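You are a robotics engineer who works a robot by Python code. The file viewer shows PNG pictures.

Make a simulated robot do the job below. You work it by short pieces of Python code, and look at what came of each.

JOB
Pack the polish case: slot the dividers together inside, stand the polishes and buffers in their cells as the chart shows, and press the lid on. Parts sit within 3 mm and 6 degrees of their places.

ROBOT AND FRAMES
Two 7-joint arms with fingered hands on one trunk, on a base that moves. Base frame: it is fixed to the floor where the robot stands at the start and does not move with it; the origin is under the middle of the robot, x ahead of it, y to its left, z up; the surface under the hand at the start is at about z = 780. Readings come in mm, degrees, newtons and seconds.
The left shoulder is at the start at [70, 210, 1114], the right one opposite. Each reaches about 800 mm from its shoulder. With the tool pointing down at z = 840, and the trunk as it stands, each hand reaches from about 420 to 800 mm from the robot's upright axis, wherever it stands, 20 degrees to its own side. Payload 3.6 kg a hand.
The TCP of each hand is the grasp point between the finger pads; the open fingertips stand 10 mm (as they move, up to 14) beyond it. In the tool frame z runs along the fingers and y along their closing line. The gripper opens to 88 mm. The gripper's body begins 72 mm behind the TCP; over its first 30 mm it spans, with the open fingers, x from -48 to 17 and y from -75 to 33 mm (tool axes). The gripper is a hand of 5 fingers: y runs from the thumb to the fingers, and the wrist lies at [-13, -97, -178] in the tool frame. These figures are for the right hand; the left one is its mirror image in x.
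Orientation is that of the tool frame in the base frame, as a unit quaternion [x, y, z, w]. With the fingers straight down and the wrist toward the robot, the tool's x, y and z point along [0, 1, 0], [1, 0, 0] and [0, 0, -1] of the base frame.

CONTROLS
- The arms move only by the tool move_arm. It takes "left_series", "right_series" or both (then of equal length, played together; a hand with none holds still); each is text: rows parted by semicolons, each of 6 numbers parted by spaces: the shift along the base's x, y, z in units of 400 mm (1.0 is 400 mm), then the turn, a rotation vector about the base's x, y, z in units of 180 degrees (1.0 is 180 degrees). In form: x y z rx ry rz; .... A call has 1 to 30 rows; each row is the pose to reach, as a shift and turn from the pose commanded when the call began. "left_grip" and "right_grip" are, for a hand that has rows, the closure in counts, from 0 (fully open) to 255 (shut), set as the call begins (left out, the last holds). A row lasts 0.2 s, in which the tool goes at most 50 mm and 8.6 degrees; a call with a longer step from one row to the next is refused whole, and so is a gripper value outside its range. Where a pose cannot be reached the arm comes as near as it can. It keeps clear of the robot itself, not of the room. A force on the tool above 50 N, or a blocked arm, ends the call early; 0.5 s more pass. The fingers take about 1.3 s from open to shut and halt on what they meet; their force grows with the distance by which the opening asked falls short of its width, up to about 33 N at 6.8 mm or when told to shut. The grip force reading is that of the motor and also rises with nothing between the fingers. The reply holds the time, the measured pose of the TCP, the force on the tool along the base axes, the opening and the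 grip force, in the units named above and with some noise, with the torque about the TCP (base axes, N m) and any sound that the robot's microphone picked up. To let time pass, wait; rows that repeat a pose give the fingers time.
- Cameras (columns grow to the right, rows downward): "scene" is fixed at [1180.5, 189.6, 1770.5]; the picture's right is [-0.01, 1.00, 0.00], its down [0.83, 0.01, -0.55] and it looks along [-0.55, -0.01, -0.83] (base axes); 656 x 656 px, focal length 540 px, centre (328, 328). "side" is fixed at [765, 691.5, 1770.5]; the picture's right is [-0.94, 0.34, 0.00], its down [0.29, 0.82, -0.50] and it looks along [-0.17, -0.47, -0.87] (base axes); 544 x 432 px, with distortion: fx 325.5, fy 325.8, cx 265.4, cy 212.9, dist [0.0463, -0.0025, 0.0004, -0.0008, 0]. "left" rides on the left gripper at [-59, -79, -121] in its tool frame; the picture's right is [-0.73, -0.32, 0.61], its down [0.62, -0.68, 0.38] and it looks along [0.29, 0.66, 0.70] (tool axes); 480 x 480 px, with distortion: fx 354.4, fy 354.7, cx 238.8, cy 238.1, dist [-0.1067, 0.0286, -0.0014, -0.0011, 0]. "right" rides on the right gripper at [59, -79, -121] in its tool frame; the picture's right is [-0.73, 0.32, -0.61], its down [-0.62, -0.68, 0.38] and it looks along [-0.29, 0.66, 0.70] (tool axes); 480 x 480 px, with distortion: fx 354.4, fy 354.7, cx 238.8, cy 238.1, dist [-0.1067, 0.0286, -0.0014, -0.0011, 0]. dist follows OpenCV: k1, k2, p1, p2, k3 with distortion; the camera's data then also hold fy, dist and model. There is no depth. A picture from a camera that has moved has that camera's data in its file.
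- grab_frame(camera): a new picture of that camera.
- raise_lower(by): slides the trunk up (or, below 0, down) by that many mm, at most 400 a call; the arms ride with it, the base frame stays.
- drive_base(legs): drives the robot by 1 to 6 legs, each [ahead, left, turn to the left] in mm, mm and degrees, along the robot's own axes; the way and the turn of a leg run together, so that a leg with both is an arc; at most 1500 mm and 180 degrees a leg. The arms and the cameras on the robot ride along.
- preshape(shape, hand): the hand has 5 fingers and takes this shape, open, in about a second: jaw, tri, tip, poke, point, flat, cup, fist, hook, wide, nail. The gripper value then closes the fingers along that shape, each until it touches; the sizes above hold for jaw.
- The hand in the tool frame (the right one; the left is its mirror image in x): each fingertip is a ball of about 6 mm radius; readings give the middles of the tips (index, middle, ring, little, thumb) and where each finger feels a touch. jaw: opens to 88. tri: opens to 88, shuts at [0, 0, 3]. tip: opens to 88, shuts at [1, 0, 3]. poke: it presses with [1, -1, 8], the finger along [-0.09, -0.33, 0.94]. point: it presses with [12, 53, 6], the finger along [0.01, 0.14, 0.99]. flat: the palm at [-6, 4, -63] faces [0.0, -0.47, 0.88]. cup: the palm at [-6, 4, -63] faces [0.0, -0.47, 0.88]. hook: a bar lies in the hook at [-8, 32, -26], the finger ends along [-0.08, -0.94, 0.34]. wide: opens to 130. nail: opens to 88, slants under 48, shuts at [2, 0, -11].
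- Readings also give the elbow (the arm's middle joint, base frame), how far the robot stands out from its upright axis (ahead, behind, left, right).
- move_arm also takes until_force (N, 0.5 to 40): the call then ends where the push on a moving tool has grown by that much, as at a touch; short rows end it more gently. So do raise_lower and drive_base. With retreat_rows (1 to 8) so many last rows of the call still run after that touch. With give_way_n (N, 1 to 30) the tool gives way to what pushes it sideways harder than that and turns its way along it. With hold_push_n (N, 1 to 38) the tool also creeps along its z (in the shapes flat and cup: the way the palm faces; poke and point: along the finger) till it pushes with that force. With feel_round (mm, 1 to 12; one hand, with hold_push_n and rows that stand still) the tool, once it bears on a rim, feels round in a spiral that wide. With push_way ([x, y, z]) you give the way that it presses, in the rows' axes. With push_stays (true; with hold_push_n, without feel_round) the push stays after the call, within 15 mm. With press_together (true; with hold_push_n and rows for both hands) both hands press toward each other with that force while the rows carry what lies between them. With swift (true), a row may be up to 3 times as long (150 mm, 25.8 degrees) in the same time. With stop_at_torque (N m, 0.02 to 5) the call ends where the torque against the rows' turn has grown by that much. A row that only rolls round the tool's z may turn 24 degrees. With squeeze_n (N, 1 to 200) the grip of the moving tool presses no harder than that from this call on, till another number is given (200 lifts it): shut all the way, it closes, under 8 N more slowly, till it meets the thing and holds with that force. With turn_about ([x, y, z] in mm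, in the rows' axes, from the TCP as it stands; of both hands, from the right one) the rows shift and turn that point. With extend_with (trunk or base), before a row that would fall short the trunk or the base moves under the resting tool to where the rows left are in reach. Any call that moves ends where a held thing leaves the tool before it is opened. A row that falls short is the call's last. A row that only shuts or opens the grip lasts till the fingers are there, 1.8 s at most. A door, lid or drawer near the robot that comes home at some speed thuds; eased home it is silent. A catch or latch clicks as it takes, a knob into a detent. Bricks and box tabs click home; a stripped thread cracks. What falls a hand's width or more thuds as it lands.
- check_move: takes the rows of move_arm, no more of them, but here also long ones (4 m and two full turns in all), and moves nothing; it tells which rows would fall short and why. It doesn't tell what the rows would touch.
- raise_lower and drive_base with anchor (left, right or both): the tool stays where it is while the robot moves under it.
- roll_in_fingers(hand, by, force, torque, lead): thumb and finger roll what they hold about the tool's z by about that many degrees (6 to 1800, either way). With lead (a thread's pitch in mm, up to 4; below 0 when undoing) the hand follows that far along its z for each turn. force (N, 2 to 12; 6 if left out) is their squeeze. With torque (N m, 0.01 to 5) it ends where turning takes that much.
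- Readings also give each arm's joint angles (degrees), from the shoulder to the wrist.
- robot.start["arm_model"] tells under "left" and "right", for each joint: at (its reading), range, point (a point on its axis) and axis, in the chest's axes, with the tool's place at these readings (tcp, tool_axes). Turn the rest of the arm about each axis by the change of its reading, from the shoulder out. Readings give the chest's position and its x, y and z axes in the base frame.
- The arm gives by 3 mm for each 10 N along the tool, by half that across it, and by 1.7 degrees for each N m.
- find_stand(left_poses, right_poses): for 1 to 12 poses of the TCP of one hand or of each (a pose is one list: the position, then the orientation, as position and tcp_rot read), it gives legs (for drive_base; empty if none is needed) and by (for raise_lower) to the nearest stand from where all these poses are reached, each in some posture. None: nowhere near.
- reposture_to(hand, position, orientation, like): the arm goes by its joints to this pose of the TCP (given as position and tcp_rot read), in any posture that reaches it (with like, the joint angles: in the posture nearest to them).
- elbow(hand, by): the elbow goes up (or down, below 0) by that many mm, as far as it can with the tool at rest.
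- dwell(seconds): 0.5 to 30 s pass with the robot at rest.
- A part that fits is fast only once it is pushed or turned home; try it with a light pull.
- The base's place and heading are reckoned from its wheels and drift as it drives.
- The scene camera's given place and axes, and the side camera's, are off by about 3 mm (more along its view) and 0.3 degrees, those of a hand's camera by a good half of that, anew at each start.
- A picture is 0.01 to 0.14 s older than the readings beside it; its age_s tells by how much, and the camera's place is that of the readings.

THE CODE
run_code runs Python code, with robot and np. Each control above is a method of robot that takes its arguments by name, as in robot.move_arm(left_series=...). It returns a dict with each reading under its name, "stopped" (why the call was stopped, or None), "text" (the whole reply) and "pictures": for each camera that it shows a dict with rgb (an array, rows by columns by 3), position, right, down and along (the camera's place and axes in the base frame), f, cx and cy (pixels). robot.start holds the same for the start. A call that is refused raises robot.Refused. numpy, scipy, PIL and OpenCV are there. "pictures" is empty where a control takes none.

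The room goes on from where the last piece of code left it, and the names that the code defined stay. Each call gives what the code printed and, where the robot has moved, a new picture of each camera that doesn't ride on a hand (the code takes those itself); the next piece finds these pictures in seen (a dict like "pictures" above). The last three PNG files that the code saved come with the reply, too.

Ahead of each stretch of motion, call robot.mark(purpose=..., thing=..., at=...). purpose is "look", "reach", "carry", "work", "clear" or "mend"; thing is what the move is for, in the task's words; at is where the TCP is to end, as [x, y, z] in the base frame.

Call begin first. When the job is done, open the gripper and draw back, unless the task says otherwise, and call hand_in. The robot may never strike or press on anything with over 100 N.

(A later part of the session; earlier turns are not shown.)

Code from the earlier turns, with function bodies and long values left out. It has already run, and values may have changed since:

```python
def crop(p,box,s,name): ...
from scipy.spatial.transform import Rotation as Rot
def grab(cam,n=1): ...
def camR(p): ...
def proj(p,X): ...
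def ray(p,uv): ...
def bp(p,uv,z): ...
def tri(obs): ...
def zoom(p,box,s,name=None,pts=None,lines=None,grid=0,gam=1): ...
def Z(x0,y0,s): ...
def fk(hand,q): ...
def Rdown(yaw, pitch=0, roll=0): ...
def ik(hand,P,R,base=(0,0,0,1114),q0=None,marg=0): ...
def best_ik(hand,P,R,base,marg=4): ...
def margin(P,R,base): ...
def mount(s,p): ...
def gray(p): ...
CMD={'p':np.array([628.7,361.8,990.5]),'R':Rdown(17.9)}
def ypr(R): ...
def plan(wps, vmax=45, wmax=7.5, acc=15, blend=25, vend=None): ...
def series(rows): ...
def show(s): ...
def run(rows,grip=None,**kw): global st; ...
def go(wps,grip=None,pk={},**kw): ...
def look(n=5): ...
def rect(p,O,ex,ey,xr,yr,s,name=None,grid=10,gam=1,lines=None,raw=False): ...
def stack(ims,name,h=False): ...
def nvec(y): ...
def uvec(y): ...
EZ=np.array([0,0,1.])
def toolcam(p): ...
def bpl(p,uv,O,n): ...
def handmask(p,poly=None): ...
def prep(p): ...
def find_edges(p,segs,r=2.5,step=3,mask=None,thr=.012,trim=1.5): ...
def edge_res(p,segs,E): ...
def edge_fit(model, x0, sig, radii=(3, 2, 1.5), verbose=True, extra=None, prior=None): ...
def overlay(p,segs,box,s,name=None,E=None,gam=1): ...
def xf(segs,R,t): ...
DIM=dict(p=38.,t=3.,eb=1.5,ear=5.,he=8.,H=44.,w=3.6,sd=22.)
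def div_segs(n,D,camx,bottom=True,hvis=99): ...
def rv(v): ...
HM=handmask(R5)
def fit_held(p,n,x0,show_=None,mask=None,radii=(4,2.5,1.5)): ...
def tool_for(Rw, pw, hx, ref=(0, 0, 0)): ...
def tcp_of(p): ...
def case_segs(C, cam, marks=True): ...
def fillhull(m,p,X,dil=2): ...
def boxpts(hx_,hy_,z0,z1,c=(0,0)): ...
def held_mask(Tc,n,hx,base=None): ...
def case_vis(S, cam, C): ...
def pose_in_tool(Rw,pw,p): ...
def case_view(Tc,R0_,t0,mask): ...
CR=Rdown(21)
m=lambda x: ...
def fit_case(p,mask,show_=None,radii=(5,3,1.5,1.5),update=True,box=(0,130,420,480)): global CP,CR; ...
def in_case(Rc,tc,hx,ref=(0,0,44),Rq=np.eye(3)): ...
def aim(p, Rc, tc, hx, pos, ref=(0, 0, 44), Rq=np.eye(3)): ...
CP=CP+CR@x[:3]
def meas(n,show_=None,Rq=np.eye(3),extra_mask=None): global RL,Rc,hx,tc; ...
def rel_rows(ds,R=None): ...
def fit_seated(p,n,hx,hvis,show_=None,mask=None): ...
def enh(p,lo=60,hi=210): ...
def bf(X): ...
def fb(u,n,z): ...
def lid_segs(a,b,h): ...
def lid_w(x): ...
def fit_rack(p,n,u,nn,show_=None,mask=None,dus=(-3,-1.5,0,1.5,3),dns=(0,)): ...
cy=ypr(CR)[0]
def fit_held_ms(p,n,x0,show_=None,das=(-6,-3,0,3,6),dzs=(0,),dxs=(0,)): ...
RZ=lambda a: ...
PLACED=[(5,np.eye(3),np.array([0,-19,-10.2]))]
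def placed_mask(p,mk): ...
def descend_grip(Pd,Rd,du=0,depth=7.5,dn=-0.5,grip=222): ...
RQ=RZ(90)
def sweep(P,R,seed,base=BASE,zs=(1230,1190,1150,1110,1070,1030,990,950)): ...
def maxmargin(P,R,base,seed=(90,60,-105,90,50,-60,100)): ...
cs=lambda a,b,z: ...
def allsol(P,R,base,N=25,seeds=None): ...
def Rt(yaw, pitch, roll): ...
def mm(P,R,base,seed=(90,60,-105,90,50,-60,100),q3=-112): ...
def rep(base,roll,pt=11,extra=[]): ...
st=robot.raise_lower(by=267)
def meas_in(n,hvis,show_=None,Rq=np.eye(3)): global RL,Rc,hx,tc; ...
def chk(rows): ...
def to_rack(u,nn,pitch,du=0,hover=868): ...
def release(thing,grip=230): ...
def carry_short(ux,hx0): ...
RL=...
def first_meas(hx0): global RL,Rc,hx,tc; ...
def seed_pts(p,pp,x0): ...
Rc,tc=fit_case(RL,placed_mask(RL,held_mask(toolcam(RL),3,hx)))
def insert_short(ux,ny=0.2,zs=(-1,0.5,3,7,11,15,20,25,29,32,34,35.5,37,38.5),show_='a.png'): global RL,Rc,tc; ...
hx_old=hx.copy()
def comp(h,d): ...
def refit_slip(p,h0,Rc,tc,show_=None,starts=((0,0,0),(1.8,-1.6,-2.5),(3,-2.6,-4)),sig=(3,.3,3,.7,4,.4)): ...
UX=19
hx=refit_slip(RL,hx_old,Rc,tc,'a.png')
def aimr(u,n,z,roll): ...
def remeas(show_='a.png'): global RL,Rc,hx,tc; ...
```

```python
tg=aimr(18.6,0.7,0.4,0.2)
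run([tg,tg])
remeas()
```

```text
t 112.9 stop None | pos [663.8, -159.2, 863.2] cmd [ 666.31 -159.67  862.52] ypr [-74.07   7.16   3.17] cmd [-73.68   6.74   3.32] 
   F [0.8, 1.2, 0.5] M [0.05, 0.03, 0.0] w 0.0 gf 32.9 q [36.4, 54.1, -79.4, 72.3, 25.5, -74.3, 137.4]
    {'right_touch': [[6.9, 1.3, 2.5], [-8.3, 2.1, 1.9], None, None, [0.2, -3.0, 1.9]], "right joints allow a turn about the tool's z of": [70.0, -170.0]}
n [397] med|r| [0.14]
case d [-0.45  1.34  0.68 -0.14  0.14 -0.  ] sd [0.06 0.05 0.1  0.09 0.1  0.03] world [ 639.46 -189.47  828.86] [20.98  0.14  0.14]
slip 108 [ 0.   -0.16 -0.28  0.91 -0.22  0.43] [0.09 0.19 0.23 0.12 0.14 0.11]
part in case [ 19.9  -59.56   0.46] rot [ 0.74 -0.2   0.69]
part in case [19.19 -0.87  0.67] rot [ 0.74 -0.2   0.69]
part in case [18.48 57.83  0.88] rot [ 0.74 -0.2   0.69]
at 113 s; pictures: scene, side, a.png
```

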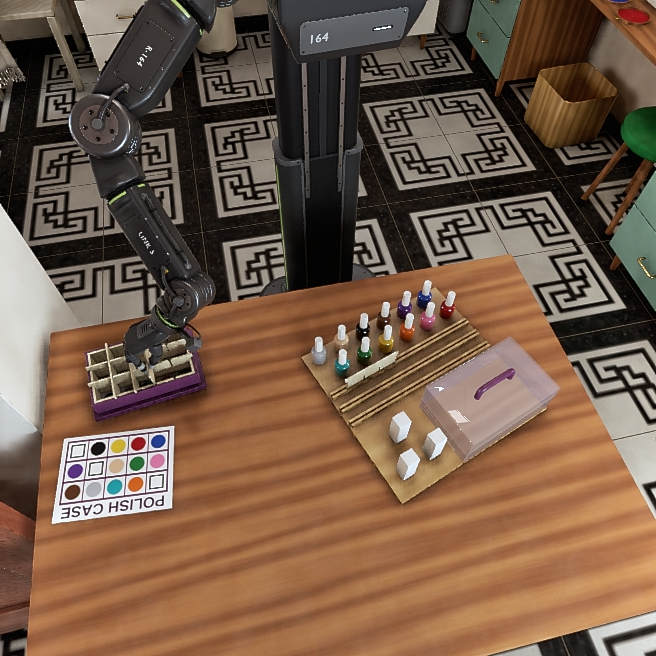

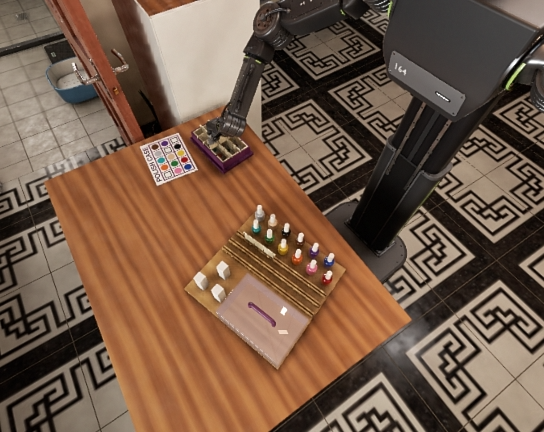

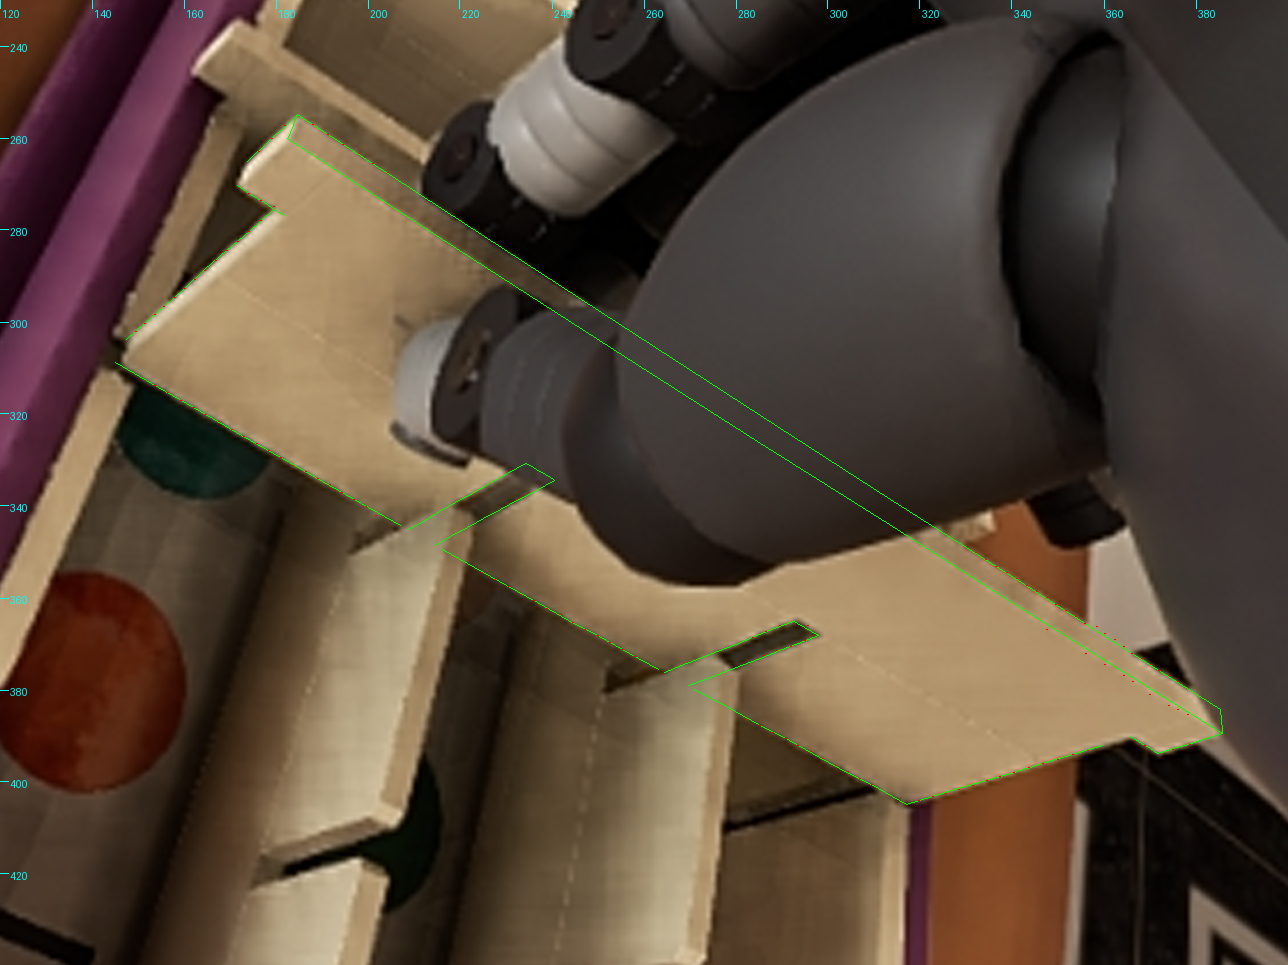

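```python
hx=comp(hx,[0,.16,0,-0.91,0,-0.43])
run([aimr(18.8,0.4,-1.2,0),aimr(18.8,0.7,-1.5,0),aimr(18.8,0.7,-1.5,0)])
remeas()
```

```text
t 113.5 stop None | pos [664.6, -158.1, 864.9] cmd [ 667.47 -158.67  864.83] ypr [-73.46   6.59   3.1 ] cmd [-73.44   6.56   3.51] 
   F [0.0, 0.8, 1.0] M [0.0, 0.01, -0.03] w 0.0 gf 33.1 q [36.6, 54.5, -79.2, 72.8, 25.8, -74.0, 136.8]
    {'right_touch': [[7.3, 0.7, 3.4], [-7.8, 1.3, 1.8], None, None, [-0.6, -2.2, 1.4]], "right joints allow a turn about the tool's z of": [70.0, -170.0]}
n [389] med|r| [0.15]
case d [-1.44  0.44 -0.78 -0.14  0.01 -0.16] sd [0.06 0.05 0.1  0.09 0.11 0.03] world [ 640.38 -190.66  829.64] [21.14  0.14  0.01]
slip 117 [-0.6  -0.11  1.59  0.25  2.5   0.06] [0.09 0.19 0.23 0.12 0.14 0.1 ]
part in case [ 19.21 -56.16   2.6 ] rot [ 0.6   2.4  -0.16]
part in case [19.36  2.49  0.13] rot [ 0.6   2.4  -0.16]
part in case [19.5  61.14 -2.33] rot [ 0.6   2.4  -0.16]
at 114 s; pictures: scene, side, a.png
```

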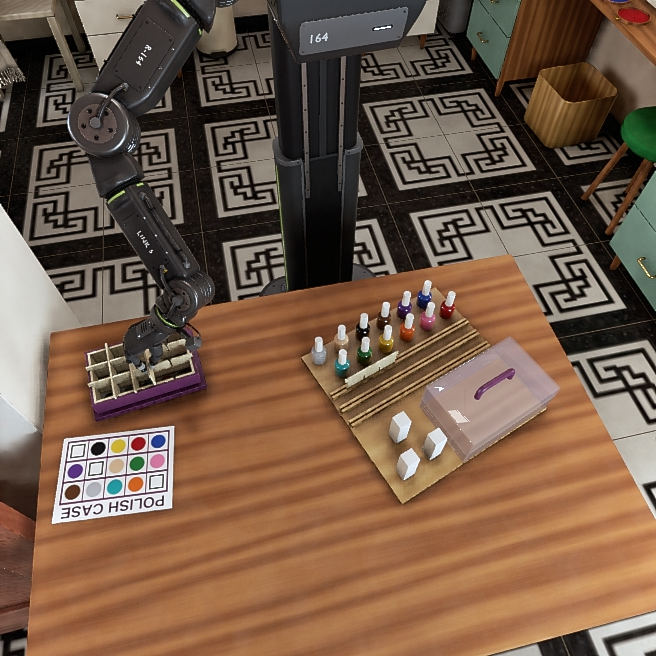

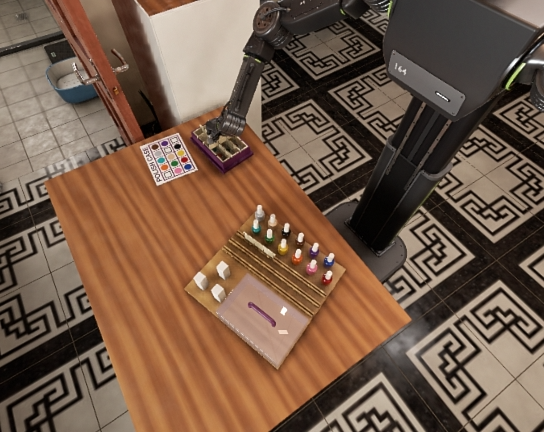

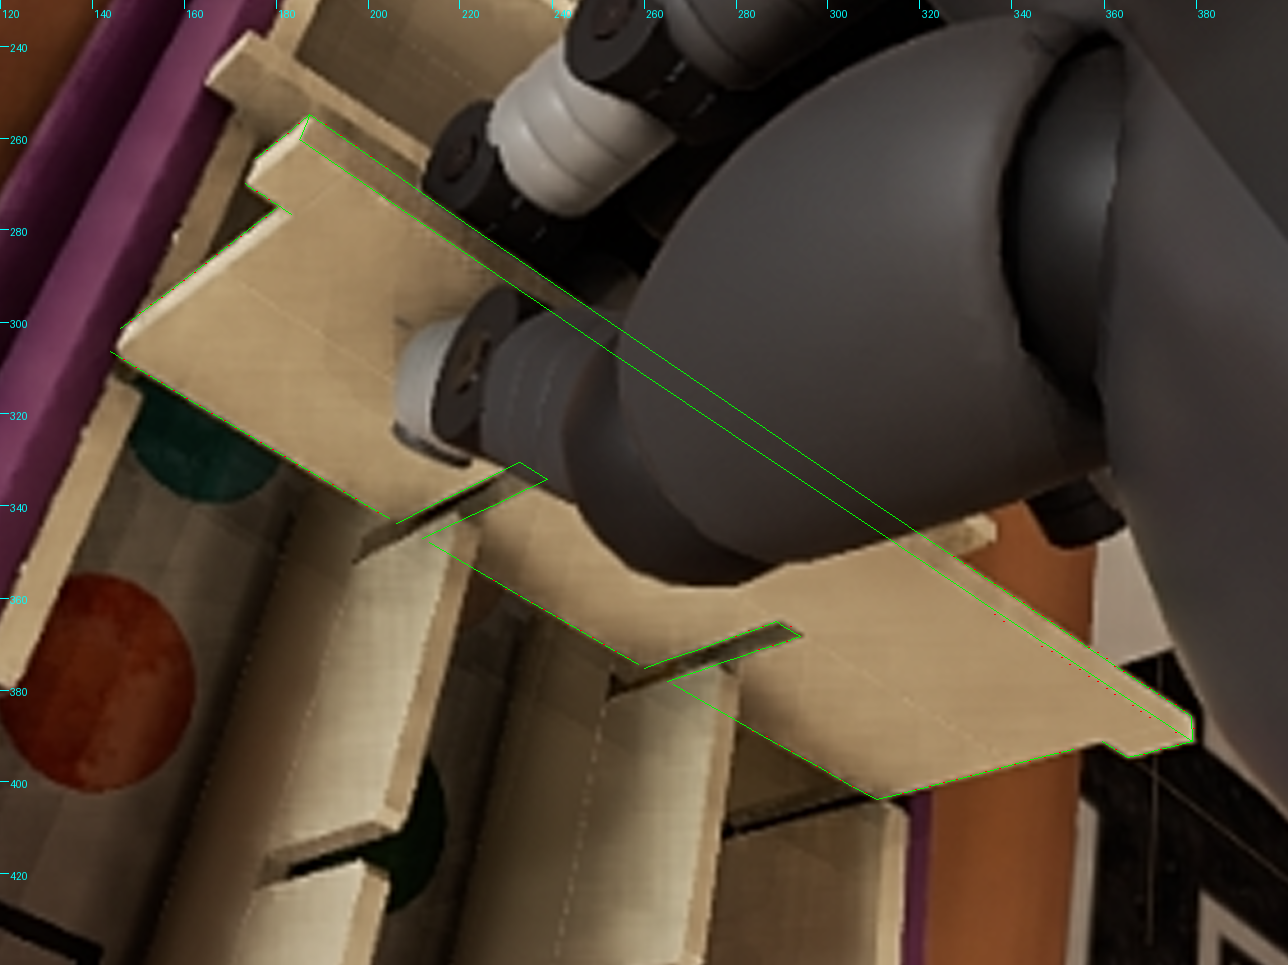

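```python
run([aimr(19,1.0,0.3,2.2),aimr(18.9,0.1,0.6,1.6),aimr(18.9,0.1,0.6,1.6)],until_force=4)
remeas()
```

```text
t 114.4 stop None | pos [664.3, -158.9, 864.9] cmd [ 665.78 -159.51  863.87] ypr [-73.46   7.24   2.77] cmd [-73.52   7.22   2.76] 
   F [0.4, -0.2, 0.1] M [0.01, 0.03, -0.04] w 0.0 gf 33.2 q [36.4, 54.2, -79.4, 72.6, 25.2, -74.6, 136.9]
    {'right_touch': [[7.1, 1.1, 2.9], [-7.4, 1.8, 2.3], None, None, [-0.7, -1.9, 2.5]], "right joints allow a turn about the tool's z of": [70.0, -170.0]}
n [379] med|r| [0.14]
case d [ 1.99 -0.68  0.13 -0.1   0.01  0.04] sd [0.06 0.06 0.11 0.09 0.11 0.03] world [ 639.03 -189.05  829.51] [21.1   0.1   0.01]
slip 119 [-0.02 -0.13  0.02  0.23  0.02  0.29] [0.1  0.19 0.22 0.12 0.14 0.1 ]
part in case [ 18.79 -58.22   2.83] rot [0.13 2.12 0.09]
part in case [18.69  0.43  0.66] rot [0.13 2.12 0.09]
part in case [18.59 59.09 -1.52] rot [0.13 2.12 0.09]
at 114 s; pictures: scene, side, a.png
```

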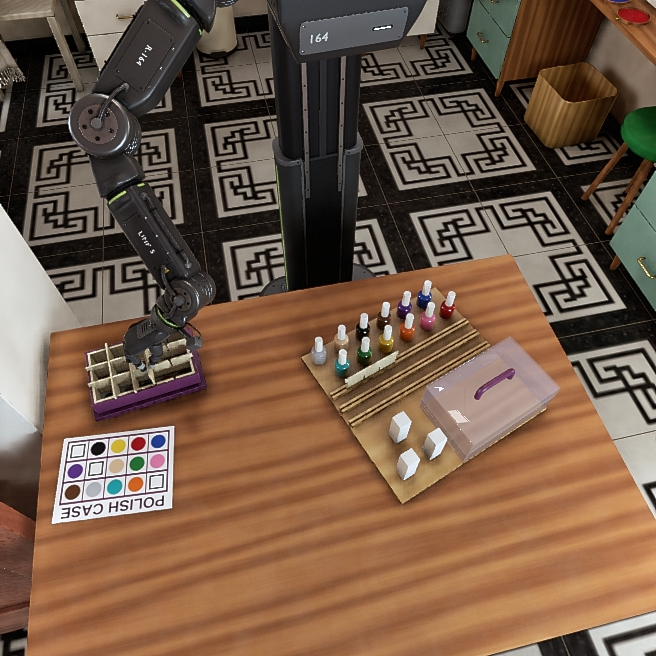

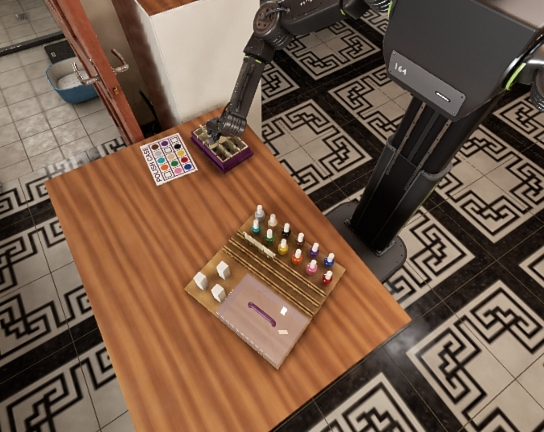

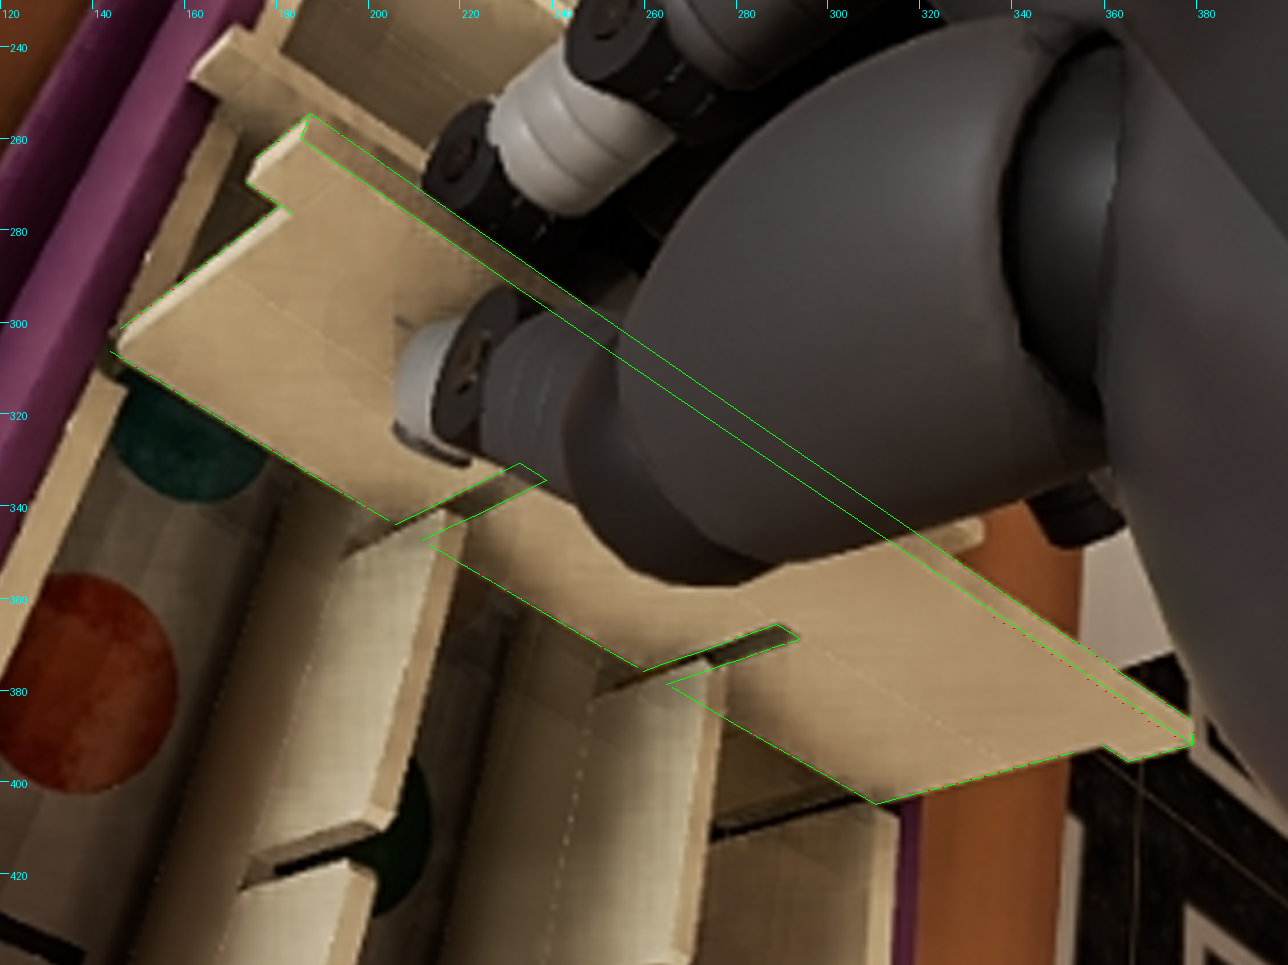

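```python
robot.mark(purpose="work",thing="short divider",at=list(CMD['p']-[0,0,34]))
run([aimr(18.9,0.2,1.6,1.3),aimr(18.9,0.2,3,.5),aimr(18.9,0.2,5.5,0),aimr(18.9,0.2,9,0)],until_force=4)
remeas()
```

```text
t 115.6 stop None | pos [665.7, -157.7, 856.3] cmd [ 666.69 -158.79  854.23] ypr [-73.2    7.61   0.5 ] cmd [-73.15   7.52   0.64] 
   F [1.2, -1.3, 0.2] M [0.03, 0.0, -0.01] w 0.0 gf 32.8 q [36.8, 51.5, -79.5, 68.3, 26.2, -74.6, 134.3]
    {'right_touch': [[8.2, -0.1, 3.1], [-7.7, 2.2, 1.3], None, None, [-0.1, -1.5, 1.8]], "right joints allow a turn about the tool's z of": [60.0, -160.0]}
n [365] med|r| [0.16]
case d [-0.2  -0.35  0.73 -0.18  0.07  0.  ] sd [0.06 0.06 0.1  0.08 0.09 0.03] world [ 638.77 -189.36  828.78] [21.1   0.18  0.07]
slip 94 [-0.04  0.11  0.27 -0.54  0.3  -0.43] [0.11 0.22 0.25 0.13 0.16 0.12]
part in case [ 18.83 -58.33   9.2 ] rot [-0.54 -0.03 -0.24]
part in case [19.08  0.37  9.23] rot [-0.54 -0.03 -0.24]
part in case [19.33 59.07  9.26] rot [-0.54 -0.03 -0.24]
at 116 s; pictures: scene, side, a.png
```

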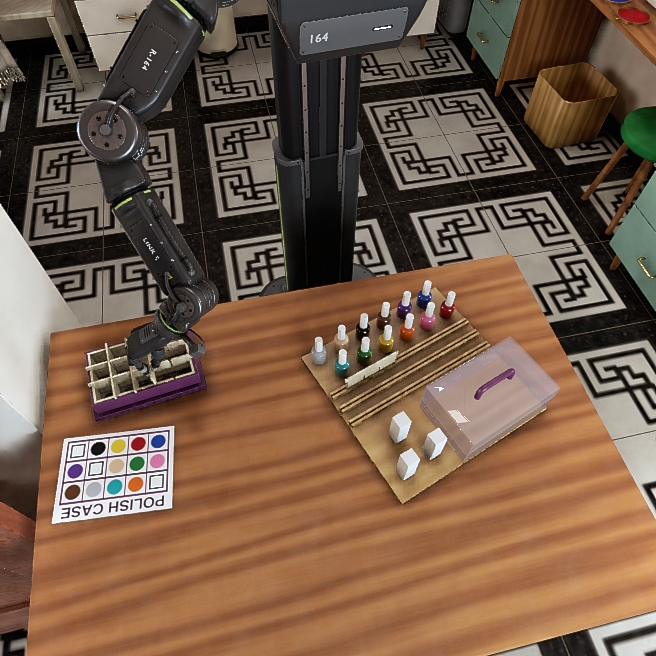

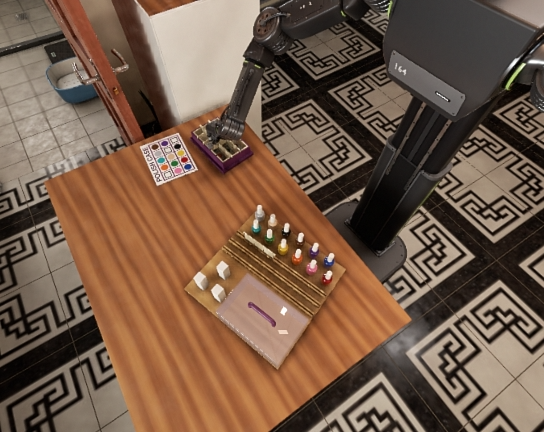

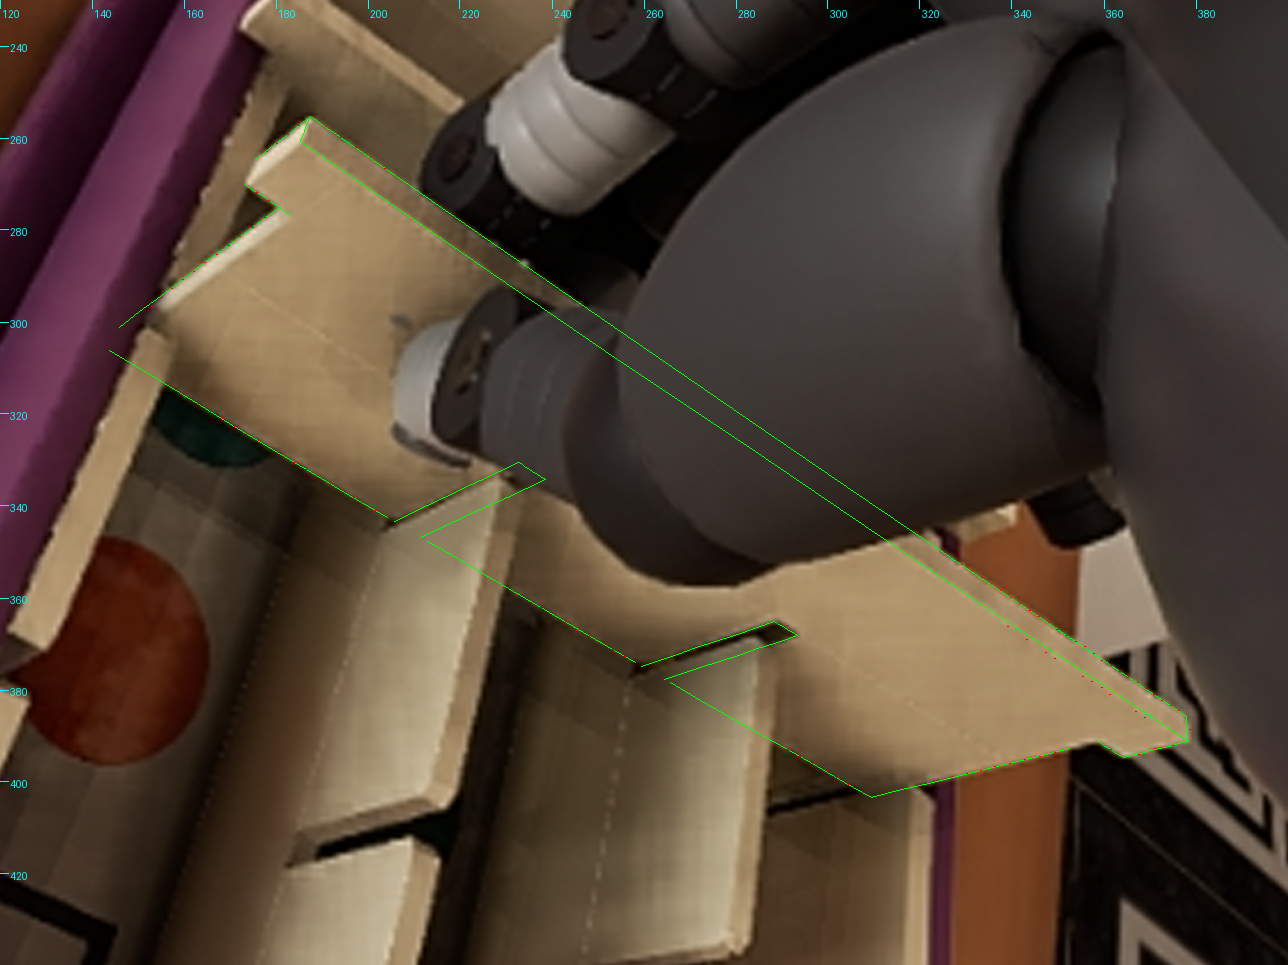

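```python
d0=-0.7*uvec(cy)
run(rel_rows([d0*min(1,(i+1)/2)-EZ*z for i,z in enumerate((1.5,3.5,6.5,11,16,20,23,25,26.5,28,29.5))]),until_force=4.5)
RL=look(); Rc,tc=fit_case(RL,placed_mask(RL,held_mask(toolcam(RL),3,hx))); in_case(Rc,tc,hx,Rq=RQ)
zoom(RL,(0,100,420,480),3,'a.png',lines=[s[:2] for s in xf(div_segs(3,DIM,93,False,10),tcp_of(RL)[1]@rv(hx[3:]),tcp_of(RL)[0]+tcp_of(RL)[1]@hx[:3])])
```

```text
t 118.3 stop stopped in row 11 (right hand): the force on the tool changed by as much as was asked; the commanded pose now lies on the row's line, as far along as the tool got | pos [665.0, -157.1, 829.5] cmd [ 665.  -157.1  829.5] ypr [-73.32   7.61   0.51] cmd [-73.32   7.61   0.51] 
   F [-2.6, -0.7, 1.0] M [0.01, -0.01, 0.0] w 0.0 gf 32.3 q [35.6, 47.0, -79.3, 60.3, 25.2, -70.6, 133.8]
    {'right_touch': [[7.4, -0.2, 3.4], [-8.1, 2.3, 2.2], None, None, [-1.0, -2.6, 1.8]], "right joints allow a turn about the tool's z of": [40.0, -150.0], 'stopped in row 11 (right hand)': "the force on the tool changed by as much as was asked; the commanded pose now lies on the row's line, as far along as the tool got"}
n [341] med|r| [0.15]
case d [-1.92 -0.21  0.47 -0.15 -0.08  0.17] sd [0.07 0.07 0.09 0.07 0.08 0.04] world [ 639.27 -191.22  828.31] [20.93  0.15 -0.08]
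part in case [18.75  1.31 33.78] rot [-0.5   0.04 -0.34]
at 118 s; pictures: scene, side, a.png
```

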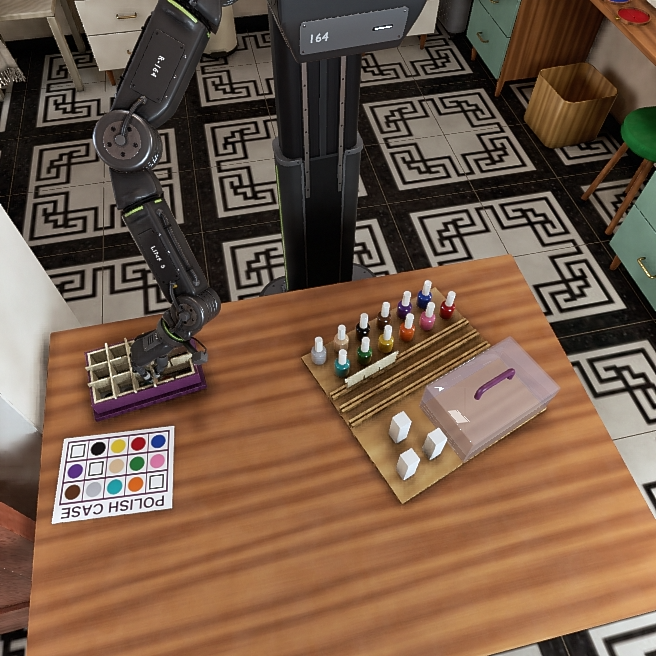

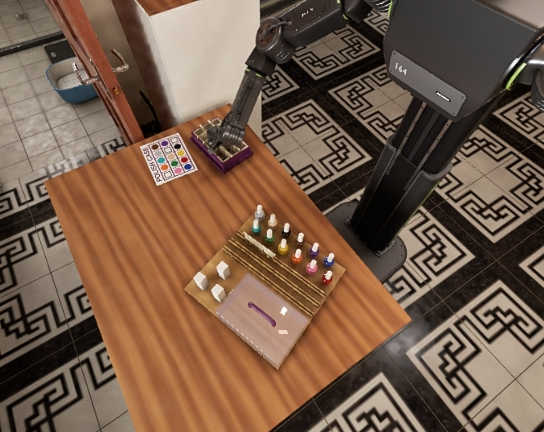

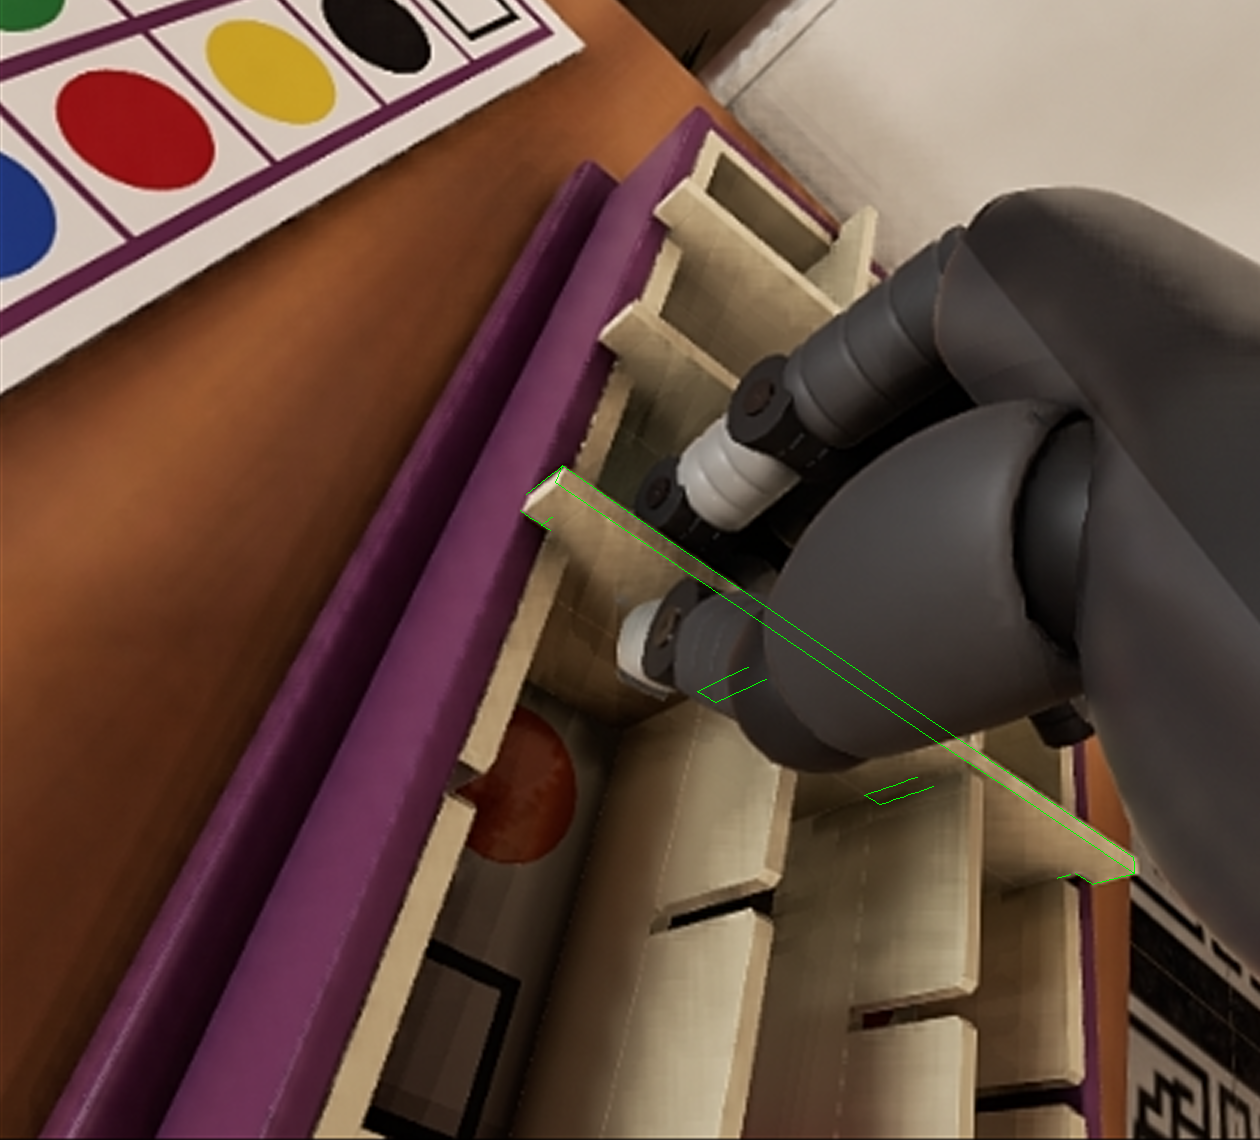

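```python
PLACED.append((3,RQ,np.array([19,0,-10.2])))
release("short divider")
if to_rack(-8.5,-35.5,0,du=36.5,hover=880):
    RL=look(); RB3=RL
    Pd,Rd=fit_rack(RL,3,-8.5,-35.5,'a.png',dns=(-1.5,1.5))
    print(bf(Pd),bf(tcp_of(RL)[0]),st['right_fingertips'])
```

```text
t 120.0 stop None | pos [665.2, -157.7, 827.8] cmd [ 665.  -157.1  829.5] ypr [-73.2    7.61   0.5 ] cmd [-73.32   7.61   0.51] 
   F [0.3, -0.3, 0.2] M [-0.01, -0.02, -0.02] w 9.0 gf 0.0 q [35.6, 47.0, -79.3, 60.2, 25.1, -70.6, 133.9]
    {'right_mean force': [-0.91, -0.32, 0.76], "right joints allow a turn about the tool's z of": [40.0, -150.0]}
t 124.8 stop None | pos [619.3, 308.4, 881.6] cmd [620.92 308.18 880.  ] ypr [32.61 -0.26 -0.01] cmd [32.45 -0.   -0.  ] 
   F [-0.5, 0.5, 0.0] M [0.02, 0.01, 0.04] w 11.0 gf 0.0 q [53.3, 22.3, -98.1, 77.9, 18.0, -46.1, 75.3]
    {"right joints allow a turn about the tool's z of": [100.0, -50.0]}
rack 147 [-0.    0.39 -0.49 -0.12 -0.03 -0.11] sd [0.21 0.22 0.47 0.42 0.25 0.12] tcp-cmd [-1.01  0.    2.81]
[ -8.5  -35.11 833.49] [ 28.54 -36.35 882.81] [[6.6, 11.3, 2.9], [-8.5, 11.5, 3.0], [-20.6, -6.5, -46.9], [-29.5, -7.3, -52.1], [-1.5, -11.7, 1.9]]
at 125 s; pictures: scene, side, a.png
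```

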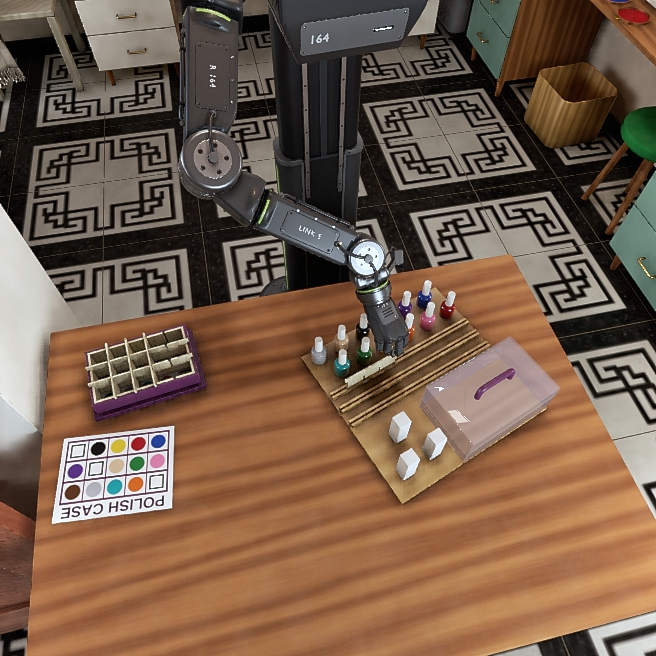

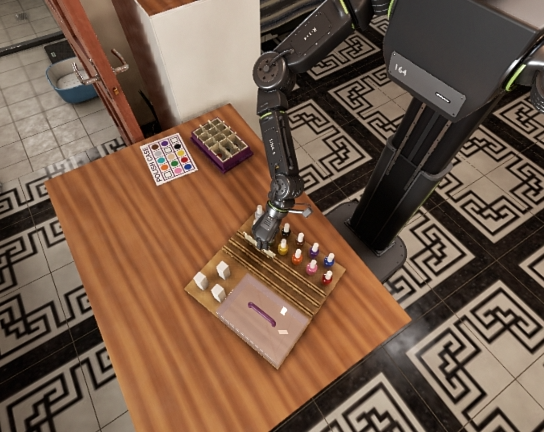

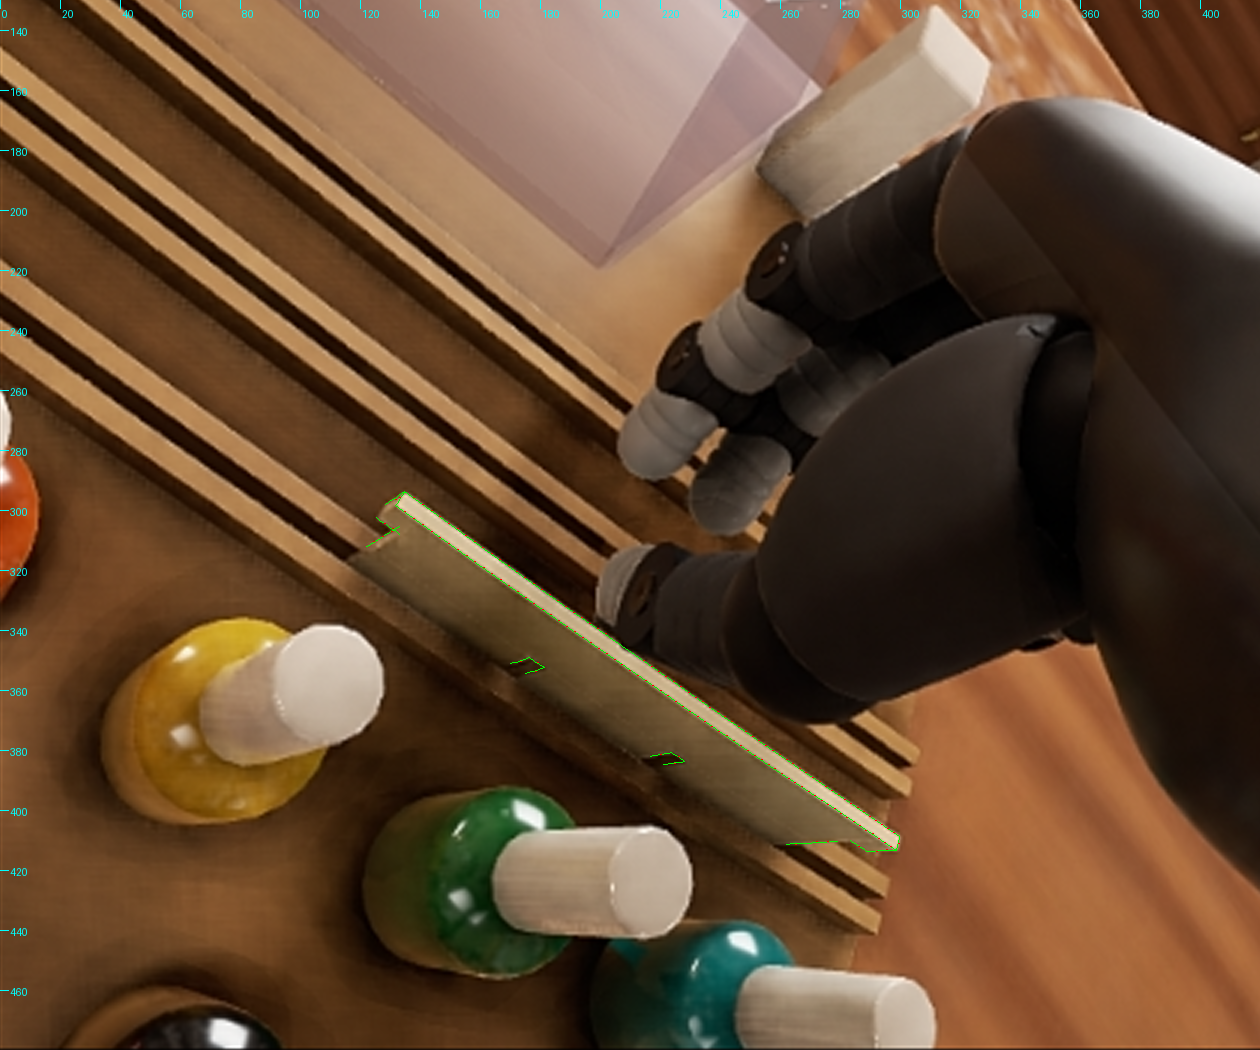

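```python
descend_grip(Pd,Rd,du=37,depth=7,dn=0.3,grip=226)
RB4=look(3)
run([(CMD['p'],CMD['R'])],grip=255); print(st['right_fingertips'],st['right_touch'])
def rows_short(ux,hx0,zh=-18,up=14):
    p0=CMD['p'].copy()
    P_,R_=tool_for(CR@RQ,CP+CR@np.array([ux,0,zh]),hx0,(0,0,44))
    w=[(p0+[0,0,92],CMD['R'],35),((690,90,915),Rdown(-5,4),120),(P_+[0,0,up]+25*uvec(cy)+20*nvec(cy),Rot.from_rotvec([0,0,.12]).as_matrix()@R_,25),(P_,R_)]
    return plan(w,acc=10,wmax=8.2),P_
for yw in (0,-4.5):
    rows,P_=rows_short(57,np.array([-36,3,-7.5,8,0,yw])); print(yw,len(rows),chk(rows))
zoom(RB4,(0,100,420,480),2.5,'a.png')
```

```text
t 126.4 stop None | pos [620.7, 307.2, 824.0] cmd [622.2  308.94 823.66] ypr [32.51 -0.41  0.04] cmd [32.45 -0.   -0.  ] 
   F [0.0, 0.0, 0.5] M [0.03, 0.04, 0.0] w 11.0 gf 0.1 q [47.9, 16.1, -98.4, 62.1, 14.0, -36.6, 76.5]
    {"right joints allow a turn about the tool's z of": [70.0, -40.0]}
t 127.9 stop None | pos [621.0, 307.6, 823.9] cmd [622.2  308.94 823.66] ypr [32.61 -0.36 -0.06] cmd [32.45 -0.   -0.  ] 
   F [1.2, 0.4, -0.6] M [0.07, -0.03, 0.0] w 0.0 gf 32.6 q [47.9, 16.0, -98.4, 62.0, 13.8, -36.6, 76.6]
    {'right_mean force': [0.4, -0.08, 0.29], 'right_touch': [[7.1, 1.5, 2.8], [-7.9, 2.9, 1.9], None, None, [0.0, -0.7, 1.9]], "right joints allow a turn about the tool's z of": [70.0, -40.0]}
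[[7.1, 3.9, 4.0], [-7.9, 5.4, 1.0], [-21.5, -6.4, -50.8], [-30.3, -7.0, -55.6], [-0.2, -3.5, 1.0]] [[7.1, 1.5, 2.8], [-7.9, 2.9, 1.9], None, None, [0.0, -0.7, 1.9]]
0 19 True
-4.5 20 True
at 128 s; pictures: scene, side, a.png
```

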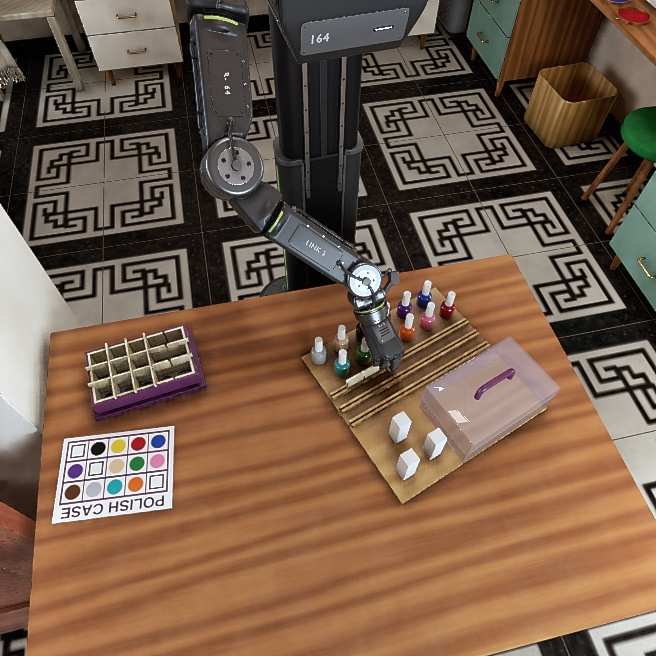

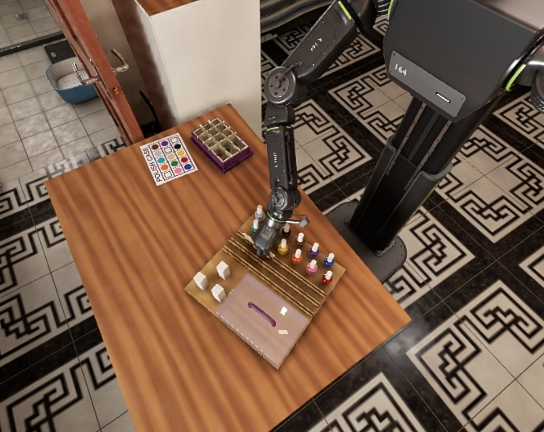

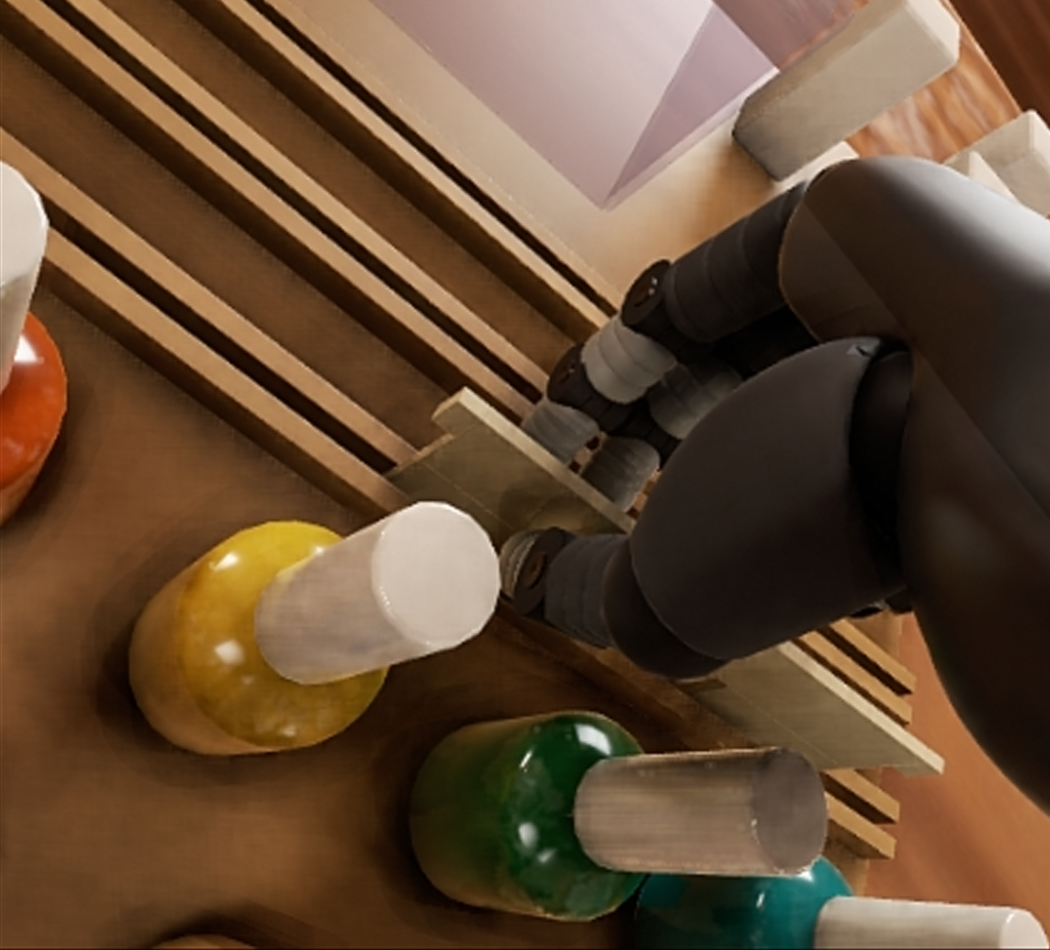

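```python
hx0=np.array([-36,3.5,-8.5,8,0,-1.5])
rows,P_=rows_short(57,hx0,zh=-19)
robot.mark(purpose="carry",thing="short divider",at=list(P_-[0,0,53]))
if chk(rows): run(rows)
RL=look()
def fit_held_grid(p,h0,show_,yaws=(-4,-2,0,2,4),das=(-2.5,2.5),dxs=(-2,2),rolls=(0,)):
    Tc=toolcam(p); m=lambda x:[(Tc,xf(div_segs(3,DIM,58-h0[0]),rv(x[3:6]),x[:3]),HM)]; best=None
    g=np.array([0,1,2.5]); gp=rv(h0[3:]).T@(g-h0[:3])
    def ex(x): return [(rv(x[3:]).T@(g-x[:3]))[1]/.5]
    for yw in yaws:
     for da in das:
      for dx in dxs:
       for ro in rolls:
        R=rv([da,ro,yw])@rv(h0[3:]); x=np.r_[g-R@(np.array([gp[0]-dx,0,gp[2]])),np.degrees(Rot.from_matrix(R).as_rotvec())]
        x,sd,Es=edge_fit(m,x,[3,3,2,5,2,5],(5,3,1.5),verbose=False,extra=ex); sc=(abs(edge_res(Tc,m(x)[0][1],Es[0]))<.4).sum()
        if best is None or sc>best[0]: best=(sc,x,sd,Es)
    x,sd,Es=edge_fit(m,best[1],[5]*6,(2,1.2),verbose=False); print('held',best[0],x,'sd',sd)
    overlay(Tc,m(x)[0][1],(120,230,400,440),4.6,show_,Es[0]); return x
hx=fit_held_grid(RL,hx0,'a.png')
Rc,tc=fit_case(RL,placed_mask(RL,held_mask(toolcam(RL),3,hx))); in_case(Rc,tc,hx,Rq=RQ)
```

```text
t 132.2 stop None | pos [651.5, -125.0, 882.3] cmd [ 652.11 -123.85  882.47] ypr [-70.38   7.81   0.05] cmd [-70.58   8.     0.11] 
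   F [1.2, -0.9, -0.6] M [0.02, 0.01, 0.05] w 0.0 gf 32.5 q [47.8, 55.2, -95.3, 81.2, 31.1, -79.5, 141.4]
    {'right_touch': [[7.2, 0.8, 3.1], [-7.3, 2.3, 1.5], None, None, [0.3, -1.5, 2.6]], "right joints allow a turn about the tool's z of": [60.0, -210.0]}
held 134 [-35.14   3.23  -9.83   7.77   0.05  -0.88] sd [0.1  0.21 0.29 0.14 0.17 0.12]
n [308] med|r| [0.14]
case d [ 0.34  0.45 -1.09 -0.14  0.13 -0.13] sd [0.07 0.07 0.1  0.1  0.06 0.03] world [ 639.57 -190.74  829.4 ] [21.06  0.14  0.13]
part in case [ 54.98  -1.18 -20.58] rot [-0.08 -0.09  0.36]
at 132 s; pictures: scene, side, a.png
```

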